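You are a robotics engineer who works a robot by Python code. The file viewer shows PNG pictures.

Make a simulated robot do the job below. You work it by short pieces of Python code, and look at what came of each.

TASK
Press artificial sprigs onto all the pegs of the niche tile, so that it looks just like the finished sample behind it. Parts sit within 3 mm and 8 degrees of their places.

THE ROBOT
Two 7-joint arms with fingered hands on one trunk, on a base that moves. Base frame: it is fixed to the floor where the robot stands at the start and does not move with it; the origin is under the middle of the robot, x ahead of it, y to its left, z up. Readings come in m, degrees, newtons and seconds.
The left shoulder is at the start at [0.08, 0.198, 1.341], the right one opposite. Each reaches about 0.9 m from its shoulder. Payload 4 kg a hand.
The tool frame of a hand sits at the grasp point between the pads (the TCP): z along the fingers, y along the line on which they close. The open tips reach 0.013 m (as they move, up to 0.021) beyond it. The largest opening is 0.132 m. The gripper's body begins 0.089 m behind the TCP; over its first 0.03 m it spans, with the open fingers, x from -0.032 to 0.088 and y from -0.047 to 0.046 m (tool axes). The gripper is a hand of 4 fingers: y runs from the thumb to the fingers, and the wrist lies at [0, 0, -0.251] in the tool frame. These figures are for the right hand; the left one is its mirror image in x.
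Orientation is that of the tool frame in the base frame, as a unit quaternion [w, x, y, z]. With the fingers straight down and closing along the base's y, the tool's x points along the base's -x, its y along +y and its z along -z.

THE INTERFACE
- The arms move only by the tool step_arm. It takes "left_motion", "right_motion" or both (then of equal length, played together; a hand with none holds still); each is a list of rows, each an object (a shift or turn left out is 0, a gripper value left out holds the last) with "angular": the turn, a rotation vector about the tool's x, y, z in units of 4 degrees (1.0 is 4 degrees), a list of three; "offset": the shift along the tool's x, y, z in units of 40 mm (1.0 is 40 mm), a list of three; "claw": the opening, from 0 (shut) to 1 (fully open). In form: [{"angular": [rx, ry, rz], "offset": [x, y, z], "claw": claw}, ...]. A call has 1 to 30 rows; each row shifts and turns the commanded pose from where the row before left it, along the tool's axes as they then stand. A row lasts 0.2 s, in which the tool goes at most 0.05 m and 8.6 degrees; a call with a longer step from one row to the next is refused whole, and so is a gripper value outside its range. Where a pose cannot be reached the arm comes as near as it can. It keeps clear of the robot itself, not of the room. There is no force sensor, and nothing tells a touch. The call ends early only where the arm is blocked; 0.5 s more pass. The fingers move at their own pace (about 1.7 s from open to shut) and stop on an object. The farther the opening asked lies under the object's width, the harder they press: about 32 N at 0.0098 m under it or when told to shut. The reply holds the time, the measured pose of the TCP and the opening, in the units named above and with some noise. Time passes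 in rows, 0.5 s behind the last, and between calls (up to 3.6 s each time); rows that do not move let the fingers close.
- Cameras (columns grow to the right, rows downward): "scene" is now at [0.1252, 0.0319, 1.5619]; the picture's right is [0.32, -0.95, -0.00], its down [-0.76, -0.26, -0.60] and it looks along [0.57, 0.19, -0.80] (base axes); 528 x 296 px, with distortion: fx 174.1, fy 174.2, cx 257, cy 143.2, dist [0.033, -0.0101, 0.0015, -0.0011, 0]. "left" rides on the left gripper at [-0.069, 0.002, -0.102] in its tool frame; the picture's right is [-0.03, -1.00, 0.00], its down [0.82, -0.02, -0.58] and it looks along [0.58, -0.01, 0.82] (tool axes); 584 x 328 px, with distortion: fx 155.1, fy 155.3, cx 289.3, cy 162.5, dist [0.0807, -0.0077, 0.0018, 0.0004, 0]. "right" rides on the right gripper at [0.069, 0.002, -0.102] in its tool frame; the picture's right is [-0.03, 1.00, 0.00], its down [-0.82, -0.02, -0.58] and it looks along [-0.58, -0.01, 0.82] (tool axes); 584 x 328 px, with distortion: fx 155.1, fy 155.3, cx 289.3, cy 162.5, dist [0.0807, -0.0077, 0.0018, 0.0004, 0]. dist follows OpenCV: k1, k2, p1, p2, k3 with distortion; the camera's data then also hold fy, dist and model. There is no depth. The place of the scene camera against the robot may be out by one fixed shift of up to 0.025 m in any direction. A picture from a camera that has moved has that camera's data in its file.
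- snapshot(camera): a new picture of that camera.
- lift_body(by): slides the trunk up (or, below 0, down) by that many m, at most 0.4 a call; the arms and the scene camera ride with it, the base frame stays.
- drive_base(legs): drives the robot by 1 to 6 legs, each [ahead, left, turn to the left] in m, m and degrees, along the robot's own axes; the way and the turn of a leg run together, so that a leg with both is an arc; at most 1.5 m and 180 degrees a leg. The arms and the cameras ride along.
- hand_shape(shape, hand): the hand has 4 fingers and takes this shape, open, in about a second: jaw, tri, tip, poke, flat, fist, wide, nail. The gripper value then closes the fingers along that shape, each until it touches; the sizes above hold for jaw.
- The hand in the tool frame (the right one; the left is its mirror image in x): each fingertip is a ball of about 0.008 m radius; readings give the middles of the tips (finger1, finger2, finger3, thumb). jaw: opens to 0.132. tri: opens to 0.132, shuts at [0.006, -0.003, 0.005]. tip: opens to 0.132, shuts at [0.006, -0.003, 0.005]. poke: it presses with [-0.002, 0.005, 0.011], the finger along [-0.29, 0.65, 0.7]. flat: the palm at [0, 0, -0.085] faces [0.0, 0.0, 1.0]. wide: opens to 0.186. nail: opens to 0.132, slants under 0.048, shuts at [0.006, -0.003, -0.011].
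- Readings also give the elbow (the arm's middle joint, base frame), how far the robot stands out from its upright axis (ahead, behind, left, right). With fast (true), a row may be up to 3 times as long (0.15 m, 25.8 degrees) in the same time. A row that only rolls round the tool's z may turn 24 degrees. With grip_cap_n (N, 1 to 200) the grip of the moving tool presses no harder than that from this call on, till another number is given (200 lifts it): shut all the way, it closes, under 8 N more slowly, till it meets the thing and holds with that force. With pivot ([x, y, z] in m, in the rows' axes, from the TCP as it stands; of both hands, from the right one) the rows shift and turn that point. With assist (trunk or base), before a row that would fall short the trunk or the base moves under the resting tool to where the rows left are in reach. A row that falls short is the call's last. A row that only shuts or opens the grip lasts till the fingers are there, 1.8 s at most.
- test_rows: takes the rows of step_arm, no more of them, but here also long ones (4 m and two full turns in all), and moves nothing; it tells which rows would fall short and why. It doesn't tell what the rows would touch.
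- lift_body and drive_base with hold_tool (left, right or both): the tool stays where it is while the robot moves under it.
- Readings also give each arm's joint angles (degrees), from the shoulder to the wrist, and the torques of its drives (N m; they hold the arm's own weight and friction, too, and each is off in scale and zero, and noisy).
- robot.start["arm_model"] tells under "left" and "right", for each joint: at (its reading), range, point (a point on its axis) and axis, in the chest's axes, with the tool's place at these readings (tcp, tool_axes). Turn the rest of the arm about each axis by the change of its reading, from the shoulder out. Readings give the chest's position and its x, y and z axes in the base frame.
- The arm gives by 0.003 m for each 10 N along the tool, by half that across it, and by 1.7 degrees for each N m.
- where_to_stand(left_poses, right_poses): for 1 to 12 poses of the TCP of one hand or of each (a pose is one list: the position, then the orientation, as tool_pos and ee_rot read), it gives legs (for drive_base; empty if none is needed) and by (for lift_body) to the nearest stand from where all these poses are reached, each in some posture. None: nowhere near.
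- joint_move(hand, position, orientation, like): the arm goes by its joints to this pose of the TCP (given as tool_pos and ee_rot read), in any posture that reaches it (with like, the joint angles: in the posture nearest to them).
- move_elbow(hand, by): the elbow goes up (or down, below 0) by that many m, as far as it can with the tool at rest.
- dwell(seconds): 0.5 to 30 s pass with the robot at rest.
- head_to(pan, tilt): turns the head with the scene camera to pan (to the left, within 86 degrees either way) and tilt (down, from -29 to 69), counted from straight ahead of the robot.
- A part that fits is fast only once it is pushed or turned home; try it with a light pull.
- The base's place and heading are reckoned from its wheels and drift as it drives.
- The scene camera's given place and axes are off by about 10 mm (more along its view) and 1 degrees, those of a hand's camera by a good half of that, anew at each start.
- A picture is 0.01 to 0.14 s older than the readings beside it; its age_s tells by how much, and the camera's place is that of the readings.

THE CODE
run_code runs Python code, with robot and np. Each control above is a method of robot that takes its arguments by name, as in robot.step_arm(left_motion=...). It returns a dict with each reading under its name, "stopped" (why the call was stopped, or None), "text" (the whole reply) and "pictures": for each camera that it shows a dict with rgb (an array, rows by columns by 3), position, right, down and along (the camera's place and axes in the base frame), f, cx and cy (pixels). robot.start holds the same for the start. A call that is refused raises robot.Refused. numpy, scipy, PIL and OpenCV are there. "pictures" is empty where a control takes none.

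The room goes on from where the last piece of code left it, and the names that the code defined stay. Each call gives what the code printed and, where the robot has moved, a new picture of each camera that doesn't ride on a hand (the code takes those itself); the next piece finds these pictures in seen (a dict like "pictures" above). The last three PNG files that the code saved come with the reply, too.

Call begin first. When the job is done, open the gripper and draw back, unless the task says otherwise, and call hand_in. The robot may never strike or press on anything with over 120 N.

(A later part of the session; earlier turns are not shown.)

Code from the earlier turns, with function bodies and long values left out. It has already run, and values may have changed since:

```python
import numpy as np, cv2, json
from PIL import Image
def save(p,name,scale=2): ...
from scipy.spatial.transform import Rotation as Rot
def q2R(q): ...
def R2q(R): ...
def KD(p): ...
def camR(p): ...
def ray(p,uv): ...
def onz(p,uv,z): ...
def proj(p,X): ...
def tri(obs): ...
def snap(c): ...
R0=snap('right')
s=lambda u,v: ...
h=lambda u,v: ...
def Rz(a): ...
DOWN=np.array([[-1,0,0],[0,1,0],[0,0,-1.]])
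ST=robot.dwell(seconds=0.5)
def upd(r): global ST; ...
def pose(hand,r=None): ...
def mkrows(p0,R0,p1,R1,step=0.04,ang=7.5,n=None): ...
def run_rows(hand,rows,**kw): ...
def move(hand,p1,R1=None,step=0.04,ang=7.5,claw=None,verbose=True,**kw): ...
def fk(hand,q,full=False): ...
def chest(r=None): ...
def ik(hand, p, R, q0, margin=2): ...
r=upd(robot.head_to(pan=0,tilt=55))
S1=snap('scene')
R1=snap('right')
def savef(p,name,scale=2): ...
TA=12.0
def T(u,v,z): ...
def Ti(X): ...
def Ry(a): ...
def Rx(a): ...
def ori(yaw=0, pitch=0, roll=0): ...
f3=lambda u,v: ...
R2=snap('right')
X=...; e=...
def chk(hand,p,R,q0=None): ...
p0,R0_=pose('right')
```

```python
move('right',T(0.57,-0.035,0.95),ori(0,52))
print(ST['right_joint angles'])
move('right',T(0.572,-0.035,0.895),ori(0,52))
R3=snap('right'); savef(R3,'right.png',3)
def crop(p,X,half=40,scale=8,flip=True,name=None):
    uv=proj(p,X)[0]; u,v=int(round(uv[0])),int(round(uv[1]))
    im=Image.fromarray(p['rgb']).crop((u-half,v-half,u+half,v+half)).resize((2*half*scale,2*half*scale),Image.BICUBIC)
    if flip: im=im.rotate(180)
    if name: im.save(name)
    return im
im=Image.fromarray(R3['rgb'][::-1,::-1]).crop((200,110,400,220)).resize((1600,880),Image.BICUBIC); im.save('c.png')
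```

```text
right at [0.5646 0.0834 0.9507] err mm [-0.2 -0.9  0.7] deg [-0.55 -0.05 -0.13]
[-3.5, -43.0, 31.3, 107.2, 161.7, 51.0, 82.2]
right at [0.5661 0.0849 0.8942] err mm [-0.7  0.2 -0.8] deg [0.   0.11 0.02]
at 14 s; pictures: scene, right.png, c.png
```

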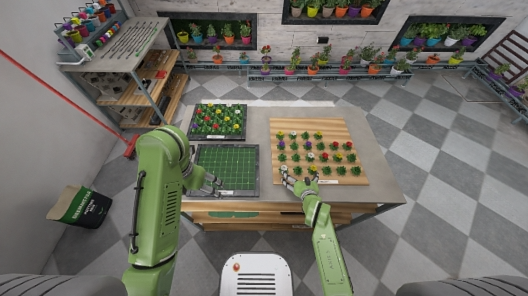

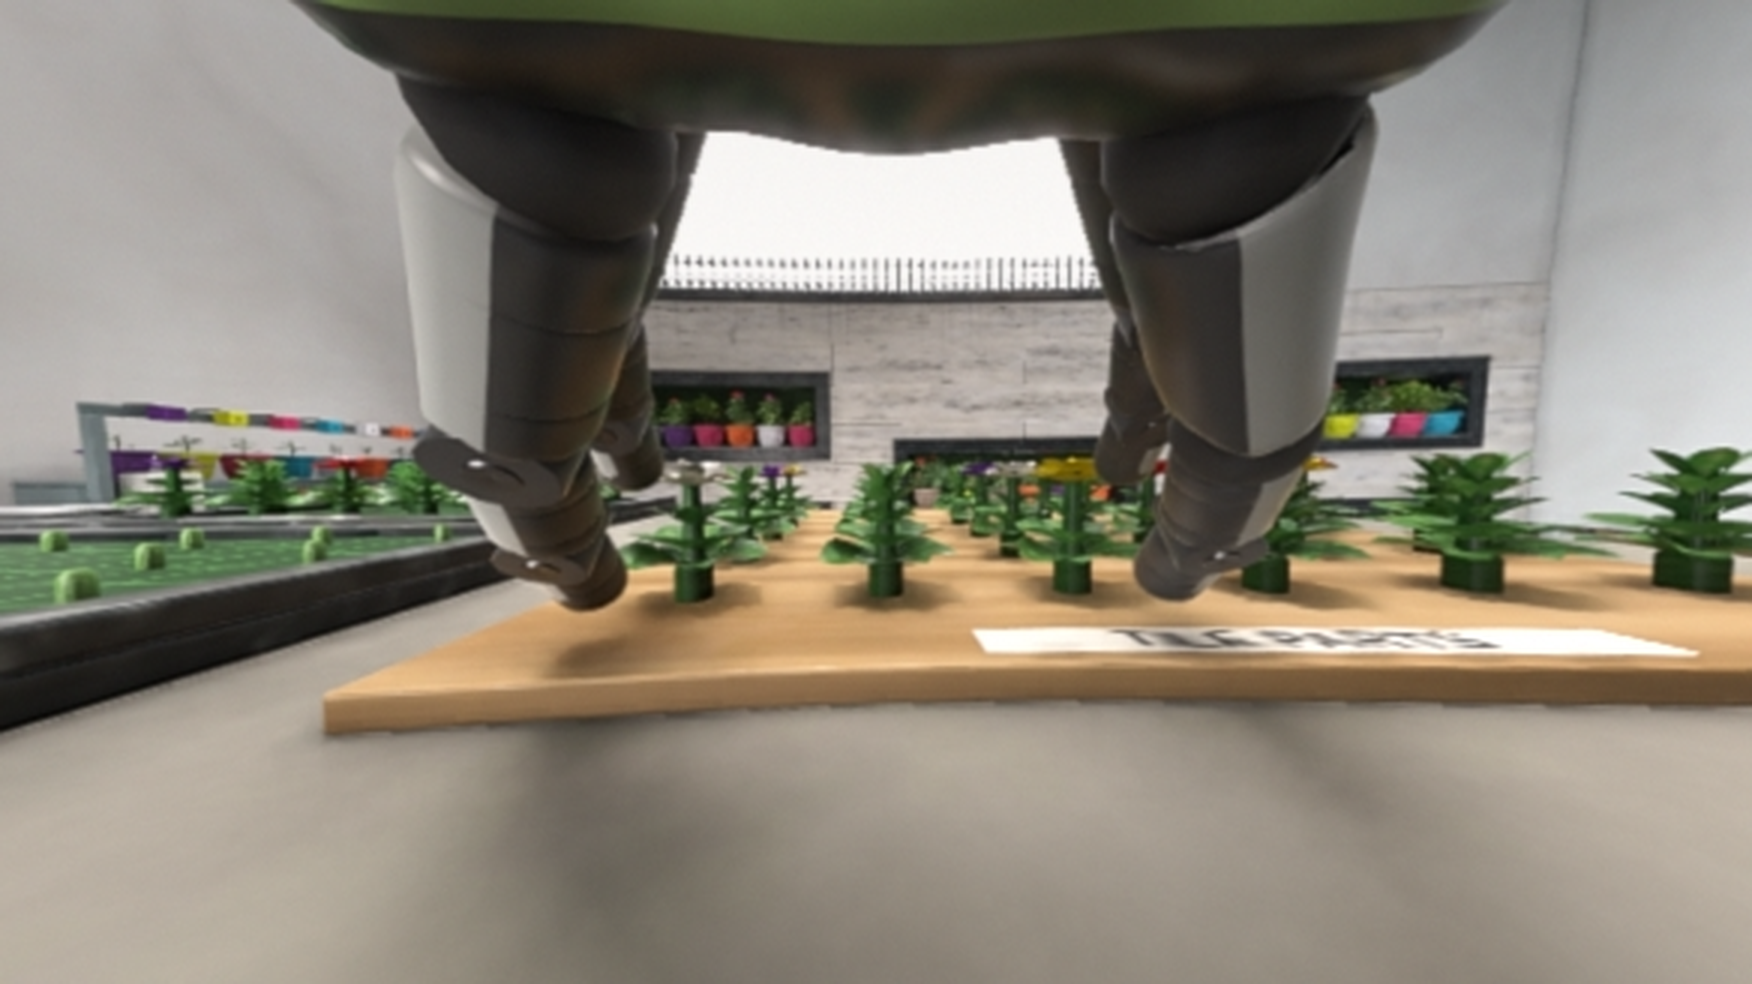

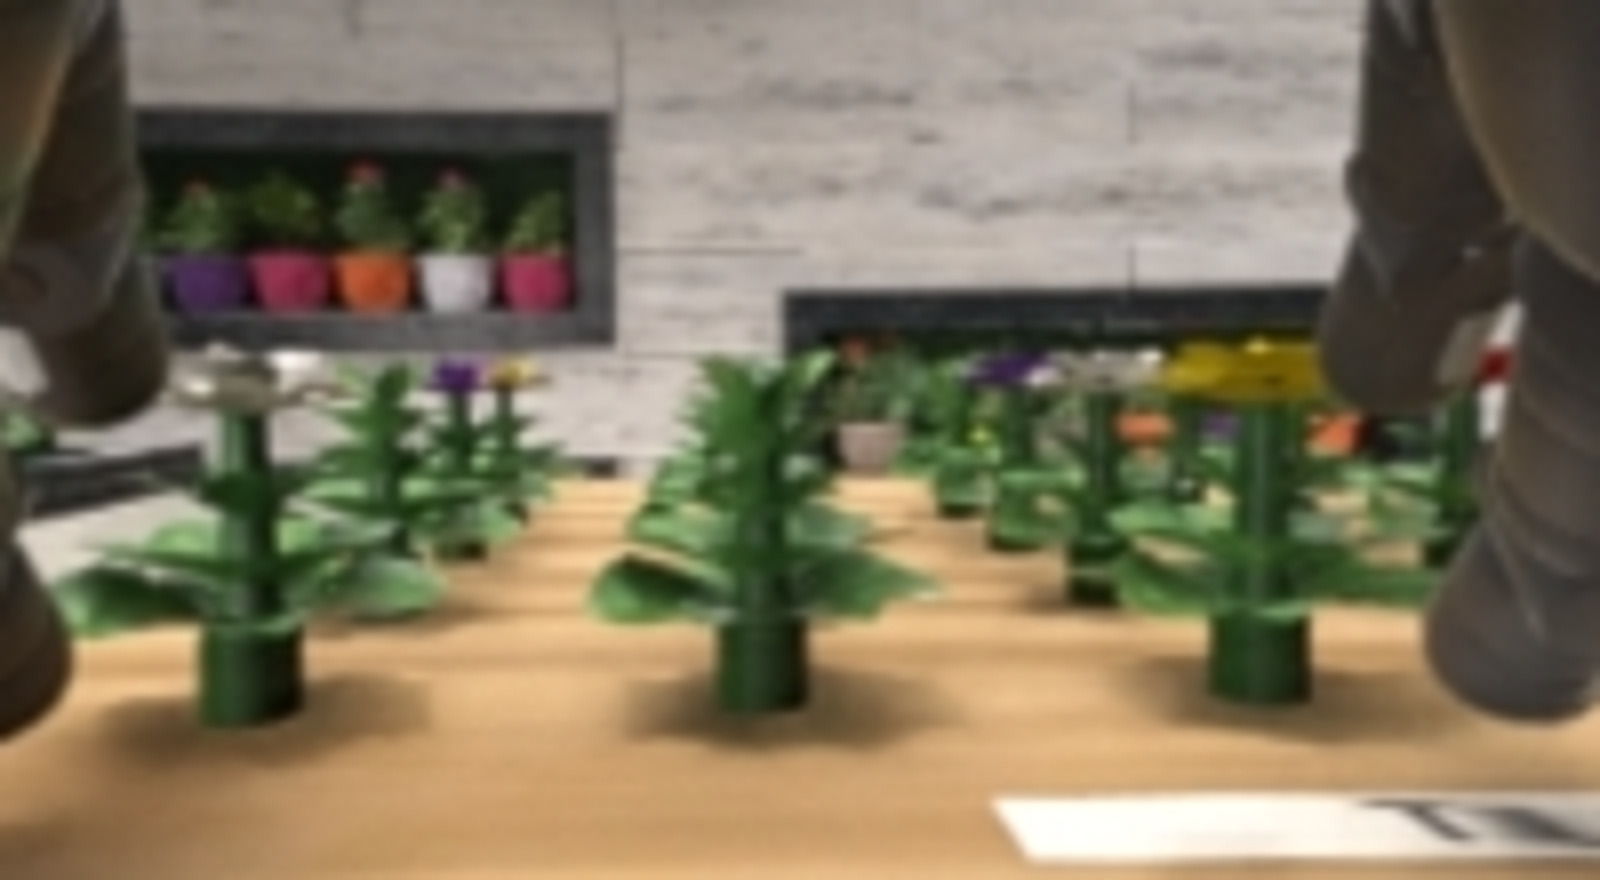

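```python
move('right',T(0.56,-0.035,0.97),ori(0,52))
move('right',T(0.53,-0.035,1.0),ori(0,0))
ims=[]
for sh in ['tri','tip','nail']:
    r=upd(robot.hand_shape(shape=sh,hand='right'))
    print(sh,'open',r['right_gripper_width'],r['right_fingertips'])
    row=[]
    for cl in [0.4,0.25,0.06,0.0]:
        r=upd(robot.step_arm(right_motion=[{'claw':cl}]))
        print(sh,cl,r['right_gripper_width'],r['right_fingertips'])
        if cl in(0.25,0.06): row.append(snap('right')['rgb'][::-1,::-1])
    ims.append(np.hstack(row))
Image.fromarray(np.vstack(ims)).resize((1752,1476),Image.LANCZOS).save('c.png')
P=np.array([robot.dwell(seconds=0.5)['right_tool_pos'] for i in range(8)]); print(P, P.std(0))
```

```text
right at [0.5567 0.0805 0.9688] err mm [ 1.7 -1.7 -1.2] deg [ 0.09 -0.14  0.43]
right at [0.5261 0.075  1.0013] err mm [ 0.4 -1.   1.3] deg [ 0.08  0.35 -0.18]
tri open 0.132 [[0.0179, 0.0744, 0.0046], [-0.0183, 0.0735, 0.005], [-0.0184, -0.0743, 0.0052], [0.0176, -0.0748, 0.0052]]
tri 0.4 0.0531 [[0.0176, 0.0337, 0.0047], [-0.017, 0.0336, 0.0051], [-0.0183, -0.0341, 0.0056], [0.0182, -0.0338, 0.0055]]
tri 0.25 0.0315 [[0.0182, 0.0238, 0.0049], [-0.0181, 0.0227, 0.0053], [-0.0177, -0.0227, 0.0049], [0.0175, -0.0249, 0.0054]]
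tri 0.06 0.007 [[0.0178, 0.0091, 0.0038], [-0.0176, 0.0093, 0.0041], [-0.0179, -0.0092, 0.0044], [0.0185, -0.0095, 0.0047]]
tri 0.0 0.0001 [[0.0183, 0.0053, 0.005], [-0.0182, 0.0053, 0.0032], [-0.018, -0.005, 0.0041], [0.0176, -0.0044, 0.0037]]
tip open 0.1228 [[0.0187, 0.0691, 0.0069], [-0.0187, 0.0692, 0.0075], [-0.018, -0.0676, 0.0075], [0.0193, -0.0699, 0.0067]]
tip 0.4 0.0524 [[0.0181, 0.0342, 0.0052], [-0.0183, 0.0334, 0.0067], [-0.0185, -0.0346, 0.0056], [0.0178, -0.0343, 0.0052]]
tip 0.25 0.0328 [[0.0184, 0.0247, 0.0044], [-0.0173, 0.0234, 0.0055], [-0.018, -0.0236, 0.0052], [0.0183, -0.0235, 0.0055]]
tip 0.06 0.0073 [[0.0181, 0.0056, 0.0015], [-0.0176, 0.0063, 0.0028], [-0.019, -0.0064, 0.003], [0.018, -0.0066, 0.0034]]
tip 0.0 0.0 [[0.0176, 0.0053, 0.0037], [-0.0179, 0.0052, 0.005], [-0.0186, -0.0053, 0.0035], [0.0179, -0.0041, 0.0047]]
nail open 0.1227 [[0.0183, 0.0706, 0.0052], [-0.0178, 0.0691, 0.0064], [-0.0179, -0.0713, 0.0065], [0.0185, -0.0695, 0.0068]]
nail 0.4 0.0519 [[0.0186, 0.0328, -0.0083], [-0.0188, 0.034, -0.0086], [-0.018, -0.0339, -0.0076], [0.0174, -0.0338, -0.0072]]
nail 0.25 0.0302 [[0.0184, 0.0238, -0.0114], [-0.0181, 0.0239, -0.0103], [-0.018, -0.0238, -0.011], [0.0179, -0.0245, -0.011]]
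nail 0.06 0.0065 [[0.0184, 0.0106, -0.011], [-0.0183, 0.0111, -0.0116], [-0.0175, -0.011, -0.0103], [0.0185, -0.0108, -0.0116]]
nail 0.0 0.0 [[0.0185, 0.0041, -0.0118], [-0.0188, 0.0051, -0.0121], [-0.0179, -0.005, -0.0123], [0.0185, -0.0044, -0.0131]]
[[0.5242 0.0761 1.0021]
 [0.5242 0.0761 1.0021]
 [0.5242 0.0761 1.0021]
 [0.5242 0.0761 1.0021]
 [0.5242 0.0761 1.0021]
 [0.5242 0.0761 1.0021]
 [0.5242 0.0761 1.0021]
 [0.5242 0.0761 1.0021]] [0.00000000e+00 0.00000000e+00 2.22044605e-16]
at 43 s; pictures: scene, c.png
```

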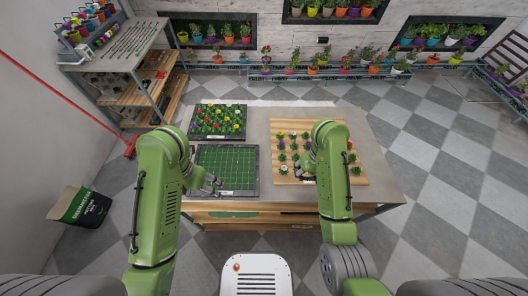

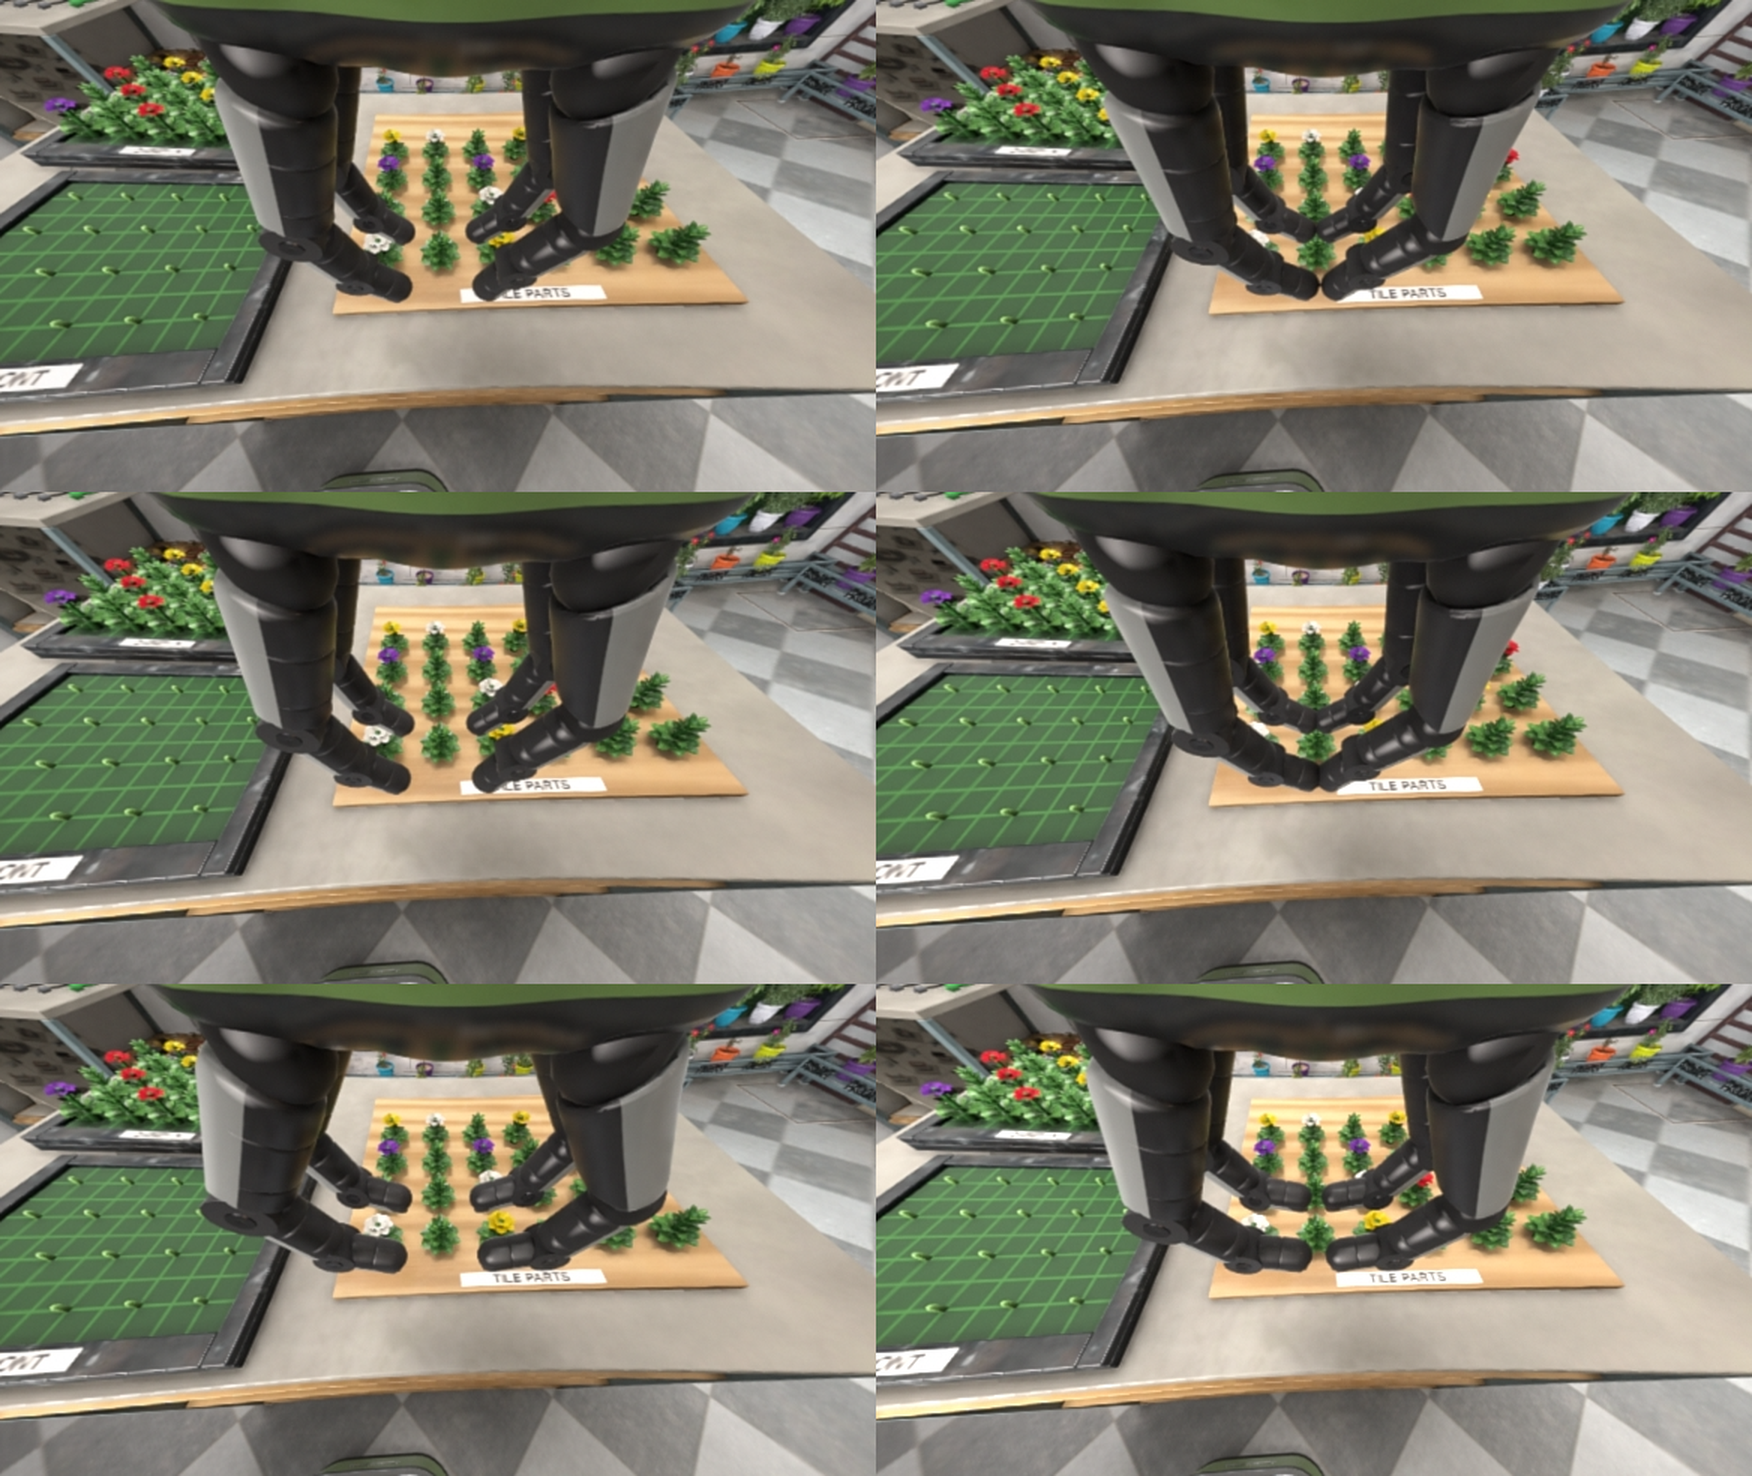

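```python
upd(robot.hand_shape(shape='jaw',hand='right'))
def gray(p): return cv2.cvtColor(p['rgb'],cv2.COLOR_RGB2GRAY).astype(np.float32)
def shift(a,b,box):
    x0,y0,x1,y1=box; W=np.eye(2,3,dtype=np.float32)
    m=np.zeros(a.shape,np.uint8); m[y0:y1,x0:x1]=1
    W[0,2]=x0;W[1,2]=y0
    _,W=cv2.findTransformECC(a[y0:y1,x0:x1].copy(),b,W,cv2.MOTION_TRANSLATION,(3,100,1e-6),None,3)
    return W[:,2]-[x0,y0]
ref=snap('right'); g0=gray(ref)
box=(250,140,340,230)
def rep(tag,r):
    p=snap('right'); pp,RR=pose('right',r); c,C=chest(r); pf,Rf=fk('right',r['right_joint angles'])
    print(tag,np.round(Ti(pp)*1000,1),r['right_ee_rot'],'fk',np.round(Ti(c+C@pf)*1000,1),'cam',np.round(Ti(p['position'])*1000,1),'px',np.round(shift(g0,gray(p),box),2))
rep('start',ST)
for i in range(4): rep('zero',upd(robot.step_arm(right_motion=[{}])))
for i in range(4):
    rep('+y',upd(robot.step_arm(right_motion=[{'offset':[0,0.025,0]}])))
for i in range(4):
    rep('-y',upd(robot.step_arm(right_motion=[{'offset':[0,-0.025,0]}])))
for i in range(3):
    upd(robot.step_arm(right_motion=[{'offset':[0,0,-0.5]}]));rep('z',upd(robot.step_arm(right_motion=[{'offset':[0,0,0.5]}])))
for i in range(3):
    upd(robot.step_arm(right_motion=[{'offset':[0,1,0]}]*2));rep('Y',upd(robot.step_arm(right_motion=[{'offset':[0,-1,0]}]*2)))
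rep('dwell',upd(robot.dwell(seconds=1)))
```

```text
start [ 528.6  -34.6 1002.1] [-0.002, -0.102, 0.995, 0.001] fk [ 525.6  -35.2 1001.4] cam [ 460.1  -33.4 1106.3] px [ 0.   -0.02]
zero [ 528.6  -34.6 1002.1] [-0.002, -0.102, 0.995, 0.001] fk [ 525.6  -35.2 1001.4] cam [ 460.1  -33.4 1106.3] px [-0.  0.]
zero [ 528.6  -34.6 1002.1] [-0.002, -0.102, 0.995, 0.001] fk [ 525.6  -35.2 1001.4] cam [ 460.1  -33.4 1106.3] px [ 0.02 -0.01]
zero [ 528.6  -34.6 1002.1] [-0.002, -0.102, 0.995, 0.001] fk [ 525.6  -35.2 1001.4] cam [ 460.1  -33.4 1106.3] px [-0.01 -0.02]
zero [ 528.6  -34.6 1002.1] [-0.002, -0.102, 0.995, 0.001] fk [ 525.6  -35.2 1001.4] cam [ 460.1  -33.4 1106.3] px [ 0.01 -0.02]
+y [ 528.8  -32.5 1002. ] [-0.002, -0.103, 0.995, 0.0] fk [ 526.   -33.9 1001.9] cam [ 460.3  -31.4 1104.6] px [-0.5  -0.21]
+y [ 527.5  -31.9 1002.3] [-0.003, -0.101, 0.995, 0.001] fk [ 528.1  -32.  1002. ] cam [ 461.4  -30.  1103.3] px [-1.08 -0.12]
+y [ 527.4  -31.3 1001.8] [-0.003, -0.101, 0.995, 0.001] fk [ 527.7  -31.4 1001.4] cam [ 461.4  -29.5 1102.8] px [-1.39  0.03]
+y [ 527.7  -30.5 1001.4] [-0.002, -0.102, 0.995, 0.0] fk [ 527.7  -30.8 1001.6] cam [ 460.   -28.5 1104.8] px [-1.91 -0.13]
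-y [ 527.9  -31.1 1001.3] [-0.003, -0.102, 0.995, 0.001] fk [ 526.5  -31.7 1002.3] cam [ 460.1  -30.  1104.1] px [-1.49  0.06]
-y [ 528.1  -32.3 1001.8] [-0.002, -0.102, 0.995, 0.001] fk [ 526.3  -32.6 1002.7] cam [ 461.4  -31.  1104.7] px [-1.03 -0.43]
-y [ 529.2  -33.3 1001.9] [-0.002, -0.103, 0.995, 0.0] fk [ 527.8  -33.8 1001.3] cam [ 460.3  -31.8 1103.6] px [-0.39  0.02]
-y [ 530.   -34.6 1002. ] [-0.001, -0.101, 0.995, 0.001] fk [ 528.2  -35.  1002.3] cam [ 461.9  -32.7 1104.5] px [ 0.05 -0.46]
z [ 529.5  -33.  1001.4] [-0.002, -0.103, 0.995, 0.001] fk [ 528.1  -33.4 1000.8] cam [ 461.3  -30.6 1103.5] px [-0.94  0.25]
z [ 528.3  -32.5 1001.9] [-0.002, -0.102, 0.995, 0.0] fk [ 527.6  -33.3 1001.6] cam [ 461.2  -31.  1104.4] px [-0.75 -0.03]
z [ 528.8  -33.9 1002.4] [-0.002, -0.102, 0.995, 0.001] fk [ 527.5  -34.8 1002. ] cam [ 459.1  -32.3 1103.9] px [-0.14  0.08]
Y [ 528.5  -35.9 1001.8] [-0.002, -0.103, 0.995, 0.001] fk [ 527.2  -36.  1001.1] cam [ 460.4  -34.9 1104.4] px [ 0.56 -0.16]
Y [ 530.5  -34.7 1001.9] [-0.002, -0.102, 0.995, 0.002] fk [ 529.9  -33.6 1002.4] cam [ 462.1  -33.2 1103.9] px [-0.04 -0.68]
Y [ 528.4  -35.5 1002.6] [-0.002, -0.102, 0.995, 0.002] fk [ 528.5  -35.4 1002.9] cam [ 460.8  -33.9 1105.8] px [ 0.43 -0.36]
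dwell [ 528.3  -35.1 1002.6] [-0.002, -0.102, 0.995, 0.001] fk [ 528.2  -34.5 1002.4] cam [ 461.   -33.3 1105.4] px [ 0.24 -0.35]
at 60 s; pictures: scene
```

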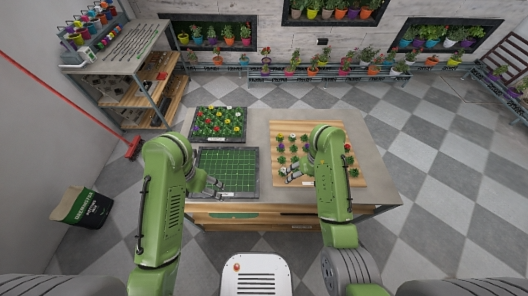

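```python
upd(robot.head_to(pan=0,tilt=69))
S2=snap('scene'); L2=snap('left'); save(S2,'s.png',3); save(L2,'left.png',3)
print(ST['text'])
```

```text
time: 61.3
left_tool_pos: [0.3548, 0.4294, 1.071]
left_ee_rot: [0.003, -0.108, 0.994, 0.001]
left_gripper_width: 0.1318
left_shape: jaw
left_fingertips: [[-0.0178, 0.0741, 0.0044], [0.0189, 0.0736, 0.005], [0.0183, -0.0742, 0.0053], [-0.0178, -0.0746, 0.0047]]
left_joint angles: [-0.5, -58.3, 88.4, 88.1, 106.8, 162.8, -162.7]
left_joint torques: [0.56, 2.57, 10.69, 6.33, 0.04, 0.12, 0.07]
left_elbow: [0.0732, 0.3679, 1.2116]
right_tool_pos: [0.5241, 0.0755, 1.0026]
right_ee_rot: [-0.002, -0.102, 0.995, 0.001]
right_gripper_width: 0.1319
right_shape: jaw
right_fingertips: [[0.0177, 0.0735, 0.0049], [-0.0177, 0.0738, 0.0053], [-0.0184, -0.0738, 0.0049], [0.0175, -0.0737, 0.0047]]
right_joint angles: [-1.7, -26.8, 64.7, 75.2, 118.6, 149.6, 30.9]
right_joint torques: [0.11, 6.99, 11.69, 6.0, -0.04, -0.04, -0.04]
right_elbow: [0.2397, 0.006, 1.1678]
trunk travel left (down, up): [-0.836, 0.004]
robot x, y, heading: [0.0654, 0.1687, 12.5]
stands out: [0.492, 0.275, 0.279, 0.275]
chest position: [0.0659, 0.1668, 1.4273]
chest axes: [[0.9767, 0.2146, -0.0011], [-0.2146, 0.9767, 0.0], [0.0011, 0.0003, 1.0]]
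head pan, tilt: [0.1, 68.8]
at 61 s; pictures: scene, s.png, left.png
```

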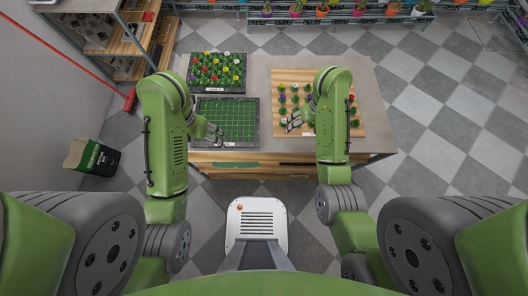

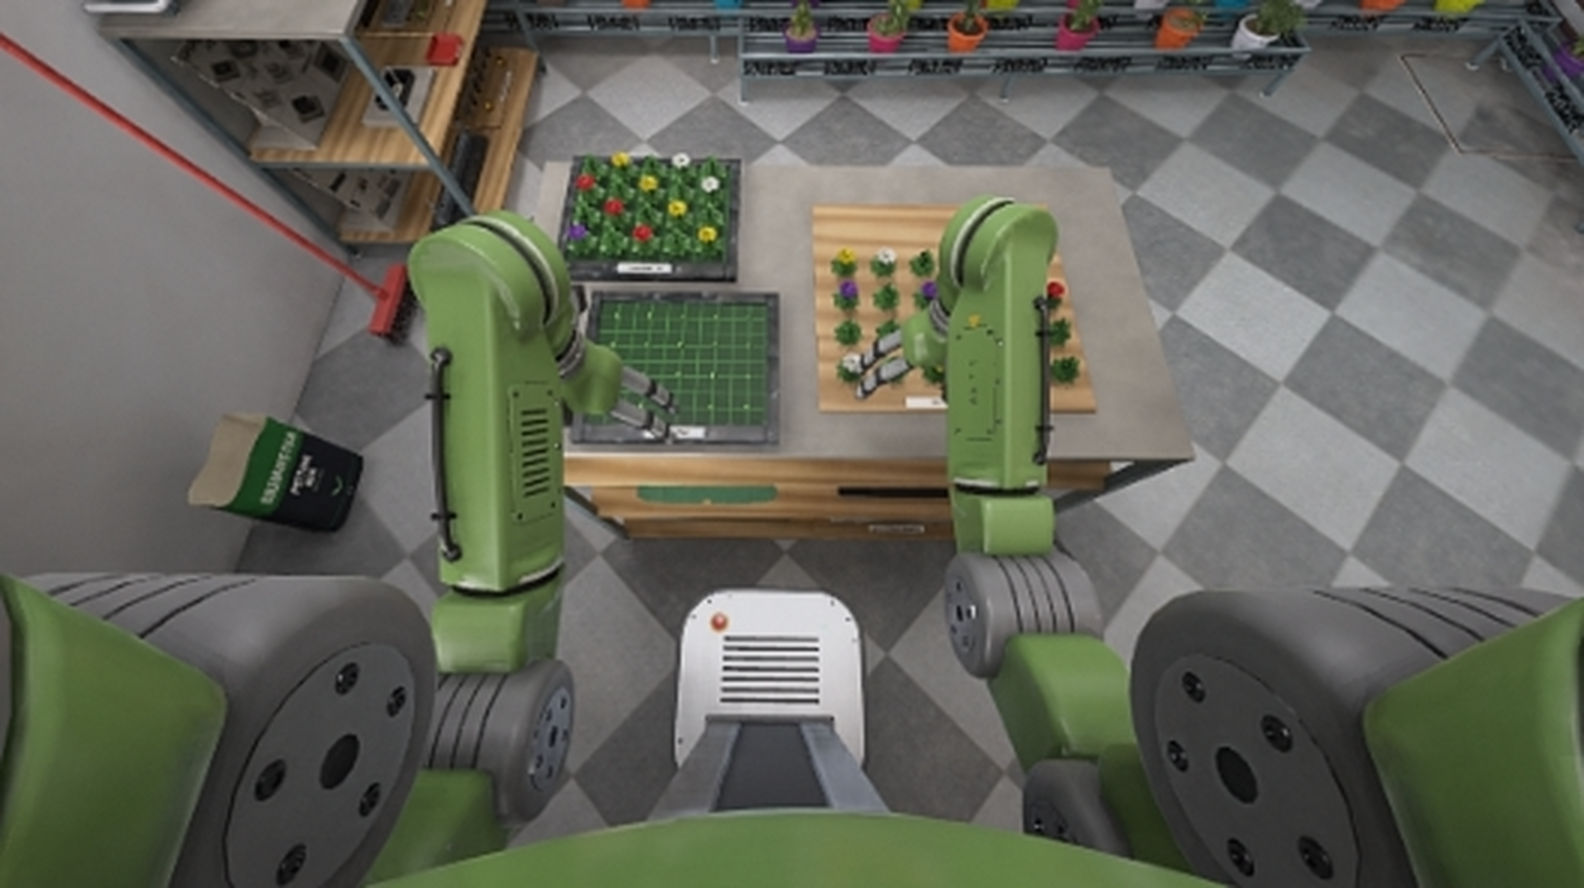

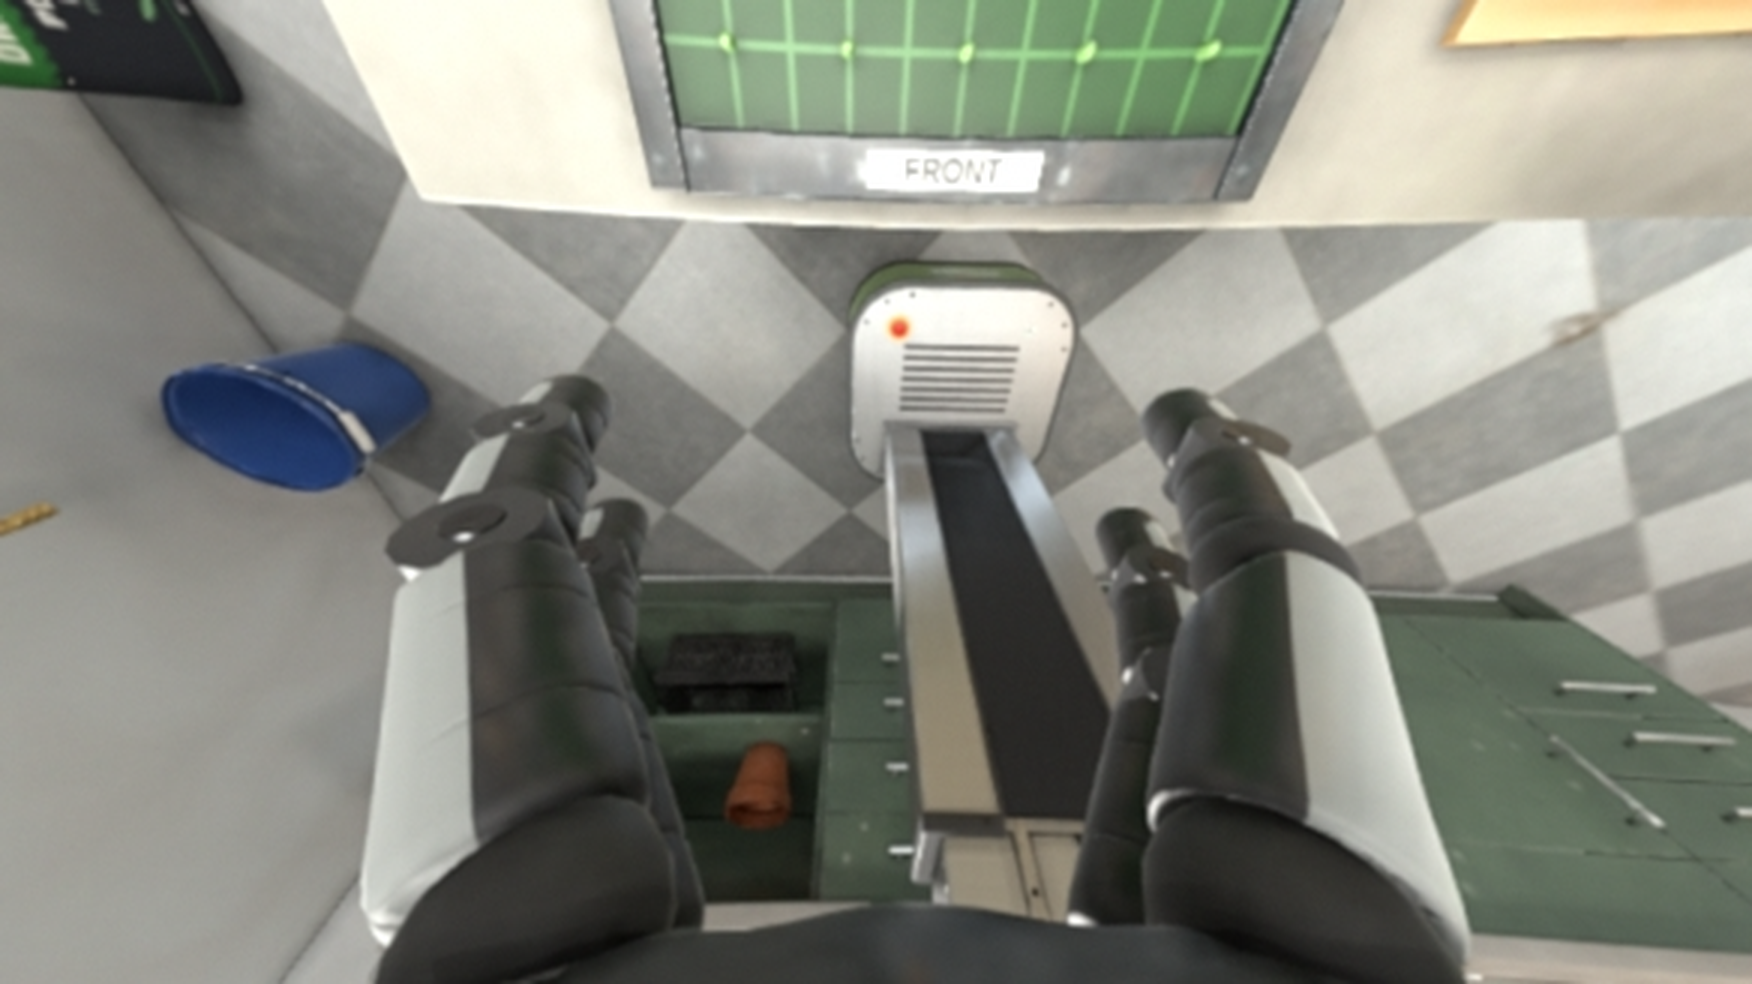

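```python
X,e=tri([(S2,s(719,621)),(L2,s(899,327))]); print('button',Ti(X),e)
b0=Ti([0.0654,0.1687,0]); print('base',b0)
for z in [0.25,0.3]:
  print(z)
  for uv in [(770,589),(720,589),(695,600),(682,625),(677,700),(865,700),(845,600)]: print(uv,np.round(Ti(onz(S2,s(*uv),z)[0])-b0,3))
  for uv in [(970,287),(905,288),(870,305),(850,350),(1076,325),(1060,295)]: print('L',uv,np.round(Ti(onz(L2,s(*uv),z)[0])-b0,3))
for uv in [(970,261),(900,263),(865,283)]: print('Lfloor',uv,np.round(Ti(onz(L2,s(*uv),0.03)[0])-b0,3))
for uv in [(425,199),(1000,229),(1600,218)]: print('edge',uv,np.round(Ti(onz(L2,s(*uv),0.84)[0]),3))
for uv in [(630,541),(950,541)]: print('low',[np.round(Ti(onz(S2,s(*uv),z)[0]),3) for z in(0,0.15)])
```

```text
button [0.23056105 0.28221185 0.21016831] [array([ 0.3, -0.2]), array([-0.4,  0.2])]
base [0.09904556 0.15141608 0.        ]
0.25
(770, 589) [0.205 0.004 0.25 ]
(720, 589) [0.204 0.13  0.25 ]
(695, 600) [0.178 0.191 0.25 ]
(682, 625) [0.12  0.219 0.25 ]
(677, 700) [-0.042  0.219  0.25 ]
(865, 700) [-0.039 -0.22   0.25 ]
(845, 600) [ 0.181 -0.183  0.25 ]
L (970, 287) [0.218 0.007 0.25 ]
L (905, 288) [0.214 0.125 0.25 ]
L (870, 305) [0.182 0.189 0.25 ]
L (850, 350) [0.097 0.226 0.25 ]
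L (1076, 325) [ 0.155 -0.205  0.25 ]
L (1060, 295) [ 0.207 -0.16   0.25 ]
0.3
(770, 589) [0.201 0.004 0.3  ]
(720, 589) [0.201 0.125 0.3  ]
(695, 600) [0.175 0.184 0.3  ]
(682, 625) [0.119 0.211 0.3  ]
(677, 700) [-0.037  0.211  0.3  ]
(865, 700) [-0.034 -0.212  0.3  ]
(845, 600) [ 0.178 -0.177  0.3  ]
L (970, 287) [0.228 0.017 0.3  ]
L (905, 288) [0.224 0.129 0.3  ]
L (870, 305) [0.194 0.189 0.3  ]
L (850, 350) [0.113 0.224 0.3  ]
L (1076, 325) [ 0.168 -0.183  0.3  ]
L (1060, 295) [ 0.218 -0.141  0.3  ]
Lfloor (970, 261) [ 0.225 -0.03   0.03 ]
Lfloor (900, 263) [0.218 0.124 0.03 ]
Lfloor (865, 283) [0.175 0.2   0.03 ]
edge (425, 199) [0.469 0.604 0.84 ]
edge (1000, 229) [0.47  0.267 0.84 ]
edge (1600, 218) [ 0.473 -0.065  0.84 ]
low [array([0.462, 0.588, 0.   ]), array([0.438, 0.547, 0.15 ])]
low [array([ 0.47 , -0.394,  0.   ]), array([ 0.445, -0.344,  0.15 ])]
at 61 s; pictures: none, as the robot has not moved
```

```python
def oriL(yaw=0,pitch=0,roll=0): return ori(yaw,pitch,roll)@Rz(180)
PIN=np.array([0.018,0,0.005])
def chkb(hand,p,R,bu,bv,bz,q0):
    c=T(bu,bv,bz);C=Rz(12.4); return ik(hand,C.T@(p-c),C.T@R,q0)
for bu,bv,bz in [(0.10,0.23,1.25),(0.10,0.23,1.33),(0.13,0.23,1.3)]:
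    print(bu,bv,bz)
    for u,v in [(0.62,0.033),(0.62,-0.311),(0.757,-0.311),(0.825,-0.173),(0.55,0.197),(0.55,0.415),(0.715,0.415),(0.715,0.197)]:
      out=[]
      for z in [0.88,0.97]:
        R=ori(0,45); q,e=chkb('right',T(u,v,z)-R@PIN,R,bu,bv,bz,[-3.5,-20,40,80,160,60,80]); out.append((np.round(q).astype(int).tolist(),round(float(e),1)))
      print(u,v,out)
    for u,v in [(0.55,0.52),(0.715,0.52)]:
      for q0 in [[20,0,40,60,90,90,0],[20,0,40,60,-90,-90,0]]:
        R=oriL(-90,40); q,e=chkb('left',T(u,v,0.90),R,bu,bv,bz,q0); print('L',u,v,np.round(q),round(e,1))
```

```text
0.1 0.23 1.25
0.62 0.033 [([0, -38, 55, 99, 155, 85, 65], 0.0), ([0, -39, 71, 98, 148, 103, 58], 0.0)]
0.62 -0.311 [([47, 31, -12, 107, 162, 120, 12], 36.4), ([50, 37, -12, 112, 162, 132, 9], 14.6)]
0.757 -0.311 [([35, 45, -12, 83, 162, 98, 31], 46.6), ([37, 51, -12, 88, 162, 111, 25], 28.5)]
0.825 -0.173 [([20, 42, -12, 85, 162, 88, 47], 25.3), ([23, 47, -12, 90, 162, 101, 41], 8.5)]
0.55 0.197 [([-39, -40, 55, 101, 124, 96, 96], 0.0), ([-39, -43, 73, 99, 117, 111, 83], 0.0)]
0.55 0.415 [([-62, -3, 48, 67, 107, 107, 111], 0.0), ([-62, -2, 62, 63, 101, 118, 98], 0.0)]
0.715 0.415 [([-46, 24, 31, 50, 122, 87, 111], 0.0), ([-46, 25, 40, 50, 119, 99, 100], 0.0)]
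0.715 0.197 [([-24, -10, 50, 74, 137, 87, 88], 0.0), ([-24, -8, 62, 72, 132, 101, 78], 0.0)]
L 0.55 0.52 [ 34. -10.  91.  15. 148. 158. -92.] 0.0
L 0.55 0.52 [  45.   19.  -12.   95. -162. -162.  -81.] 310.1
L 0.715 0.52 [ 25.  45.  21.  30. 162. 143. -72.] 0.0
L 0.715 0.52 [  32.   38.  -12.   48. -162. -162. -109.] 345.6
0.1 0.23 1.33
0.62 0.033 [([0, -35, 45, 94, 161, 70, 71], 0.0), ([0, -38, 57, 99, 154, 87, 65], 0.0)]
0.62 -0.311 [([44, 27, -12, 101, 162, 107, 18], 56.5), ([48, 31, -12, 108, 162, 121, 12], 33.9)]
0.757 -0.311 [([32, 41, -12, 76, 162, 83, 39], 63.0), ([35, 45, -12, 84, 162, 99, 30], 44.6)]
0.825 -0.173 [([18, 39, -12, 76, 162, 73, 56], 39.4), ([21, 42, -12, 86, 162, 90, 46], 23.4)]
0.55 0.197 [([-39, -37, 44, 97, 128, 82, 107], 0.0), ([-39, -40, 57, 101, 123, 98, 95], 0.0)]
0.55 0.415 [([-62, -1, 37, 65, 112, 95, 123], 0.0), ([-62, -3, 50, 67, 107, 108, 110], 0.0)]
0.715 0.415 [([-46, 27, 21, 46, 124, 75, 123], 0.0), ([-46, 24, 32, 51, 122, 89, 110], 0.0)]
0.715 0.197 [([-24, -8, 40, 71, 141, 73, 97], 0.0), ([-24, -10, 51, 74, 137, 88, 87], 0.0)]
L 0.55 0.52 [ 34.  -6.  66.  35. 152. 152. -89.] 0.0
L 0.55 0.52 [  38.  -18.   93.    4.   76. -117.  170.] 62.9
L 0.715 0.52 [ 24.  54. -12.  50. 162. 137. -70.] 19.9
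L 0.715 0.52 [  26.   83.  -24.    4.   68. -100.  170.] 17.9
0.13 0.23 1.3
0.62 0.033 [([0, -39, 43, 106, 158, 76, 69], 0.0), ([0, -44, 61, 106, 152, 93, 62], 0.0)]
0.62 -0.311 [([49, 26, -12, 107, 162, 116, 11], 47.7), ([52, 31, -12, 114, 162, 130, 6], 24.5)]
0.757 -0.311 [([35, 39, -12, 85, 162, 94, 31], 54.6), ([38, 44, -12, 92, 162, 109, 24], 35.2)]
0.825 -0.173 [([20, 35, -12, 88, 162, 84, 49], 32.0), ([23, 40, -12, 95, 162, 99, 41], 14.6)]
0.55 0.197 [([-43, -42, 46, 104, 123, 89, 106], 0.0), ([-43, -46, 62, 106, 118, 105, 93], 0.0)]
0.55 0.415 [([-65, -5, 43, 69, 107, 103, 119], 0.0), ([-65, -7, 57, 67, 101, 116, 106], 0.0)]
0.715 0.415 [([-48, 19, 29, 52, 122, 84, 118], 0.0), ([-48, 18, 40, 54, 118, 97, 105], 0.0)]
0.715 0.197 [([-26, -15, 46, 78, 138, 80, 94], 0.0), ([-26, -16, 58, 79, 133, 95, 84], 0.0)]
L 0.55 0.52 [ 36. -17.  84.  26. 148. 155. -94.] 0.0
L 0.55 0.52 [  41.  -18.   93.    4.   81. -124.  170.] 78.5
L 0.715 0.52 [ 26.  36.  21.  37. 162. 142. -74.] 0.0
L 0.715 0.52 [  27.   84.  -24.    4.   72. -108.  170.] 36.0
at 61 s; pictures: none, as the robot has not moved
```

```python
for uv in [(243,560),(330,290),(340,500),(385,330)]: print(np.round(Ti(onz(S2,s(*uv),0)[0]),2))
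upd(robot.drive_base(legs=[[0.01,0.07,0]]))
print(ST['robot x, y, heading'],Ti(ST['robot x, y, heading'][:2]+[0]))
p0,R0_=pose('left')
rows=mkrows(p0,R0_,T(0.47,0.58,1.02),oriL(-90,25))
print(robot.test_rows(left_motion=rows)['text'])
```

```text
[0.41 1.72 0.  ]
[1.37 1.77 0.  ]
[0.59 1.5  0.  ]
[1.2  1.53 0.  ]
[0.0621, 0.233, 12.5] [0.10918639 0.21499707 0.        ]
left hand would fall short: row 2, 3, 4, 5, 6, 7, 8, 9, 10, 11, 12, 13 (row 2: the arm would meet the robot's body; short by 0.006 m and 3.0 degrees; another posture of the arm reaches the last pose; with assist the robot looks for a place from which the rows are in reach)
left fingertips at the last pose, as now bent (base frame): [[0.264, 0.66, 1.011], [0.271, 0.628, 1.026], [0.416, 0.658, 1.026], [0.409, 0.69, 1.011]]
at 63 s; pictures: scene
```

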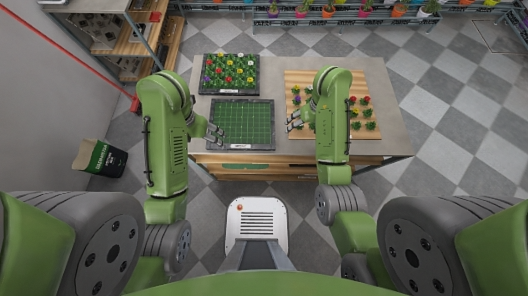

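```python
def path(hand,wps,step=0.04,ang=7.5):
    p0,R0=pose(hand); rows=[]
    for p1,R1 in wps:
        rows+=mkrows(p0,R0,p1,R1,step,ang); p0,R0=np.array(p1),R1
    return rows
rows=path('left',[(T(0.55,0.45,1.0),ori(0,0)),(T(0.55,0.62,1.0),oriL(-90,0)),(T(0.55,0.62,1.0),oriL(-90,25))])
t=robot.test_rows(left_motion=rows)['text'];print(len(rows),t)
if t.startswith('every'):
    run_rows('left',rows); print(ST['text'])
```

```text
21 every row is in reach
left fingertips at the last pose, as now bent (base frame): [[0.334, 0.716, 0.991], [0.341, 0.684, 1.006], [0.486, 0.714, 1.006], [0.479, 0.746, 0.991]]
time: 67.7
left_tool_pos: [0.4106, 0.7173, 1.003]
left_ee_rot: [0.135, 0.758, -0.616, 0.164]
left_gripper_width: 0.1318
left_shape: jaw
left_fingertips: [[-0.0178, 0.0741, 0.0044], [0.0189, 0.0736, 0.005], [0.0183, -0.0742, 0.0053], [-0.0178, -0.0746, 0.0047]]
left_joint angles: [39.3, 1.6, 57.6, 41.7, 133.7, 156.0, -100.3]
left_joint torques: [0.52, 11.31, 12.74, 6.66, 0.34, 0.44, 0.09]
left_elbow: [0.1969, 0.5789, 1.2123]
right_tool_pos: [0.5195, 0.1467, 1.0018]
right_ee_rot: [-0.002, -0.103, 0.995, -0.001]
right_gripper_width: 0.1319
right_shape: jaw
right_fingertips: [[0.0177, 0.0735, 0.0049], [-0.0177, 0.0738, 0.0053], [-0.0184, -0.0738, 0.0049], [0.0175, -0.0737, 0.0047]]
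right_joint angles: [-1.7, -25.6, 61.4, 77.4, 118.5, 149.7, 30.8]
right_joint torques: [0.01, 6.87, 11.34, 5.94, -0.07, -0.01, -0.07]
right_elbow: [0.2319, 0.0748, 1.1661]
left joints allow a turn about the tool's z of: [80.0, -270.0]
trunk travel left (down, up): [-0.828, 0.012]
robot x, y, heading: [0.0621, 0.2326, 12.5]
stands out: [0.53, 0.275, 0.554, 0.275]
chest position: [0.06, 0.2373, 1.4324]
chest axes: [[0.9764, 0.2158, -0.0019], [-0.2158, 0.9764, -0.0008], [0.0016, 0.0012, 1.0]]
head pan, tilt: [0.1, 68.8]
at 68 s; pictures: scene
```

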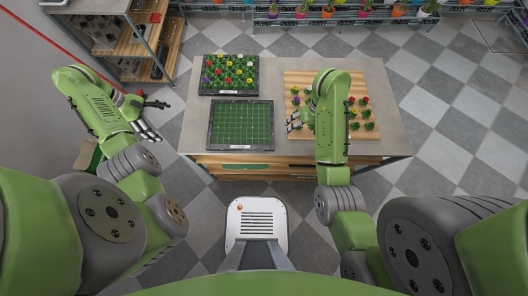

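```python
def go(hand,wps,step=0.04,ang=7.5,**kw):
    rows=path(hand,wps,step,ang)
    for i in range(0,1):
        t=robot.test_rows(**{hand+'_motion':rows[:30]})['text']
        if not t.startswith('every'): print('NOT MOVED:',t); return None
    r=run_rows(hand,rows,**kw)
    p,R=pose(hand); p1,R1=wps[-1]
    e=(p-p1)*1000
    if np.linalg.norm(e)>4: print(hand,'at',np.round(Ti(p),4),'err mm',np.round(e,1),'deg',np.round(np.degrees(Rot.from_matrix(R@R1.T).as_rotvec()),2), [l for l in r['text'].split('\n') if 'reach' in l])
    return r
go('right',[(T(0.62,0.2,1.0),ori(15,30))])
go('left',[(T(0.55,0.68,1.0),oriL(-90,30))])
upd(robot.lift_body(by=-0.11,hold_tool='right')); print(Ti(pose('left')[0]),Ti(pose('right')[0]),ST['chest position'])
upd(robot.head_to(pan=0,tilt=55))
go('right',[(T(0.82,0.36,0.99),ori(20,30))])
print(ST['right_joint angles'])
R4=snap('right'); savef(R4,'right.png',3)
```

```text
left at [0.5491 0.6821 0.9967] err mm [-1.3  1.9 -3.3] deg [ 0.01 -0.23  0.33] []
[0.54761751 0.6808215  0.8922    ] [0.61999836 0.19792012 0.9991    ] [0.0606, 0.2394, 1.328]
[-29.4, 47.8, 12.0, 46.1, 148.0, 91.0, 72.9]
at 79 s; pictures: scene, right.png
```

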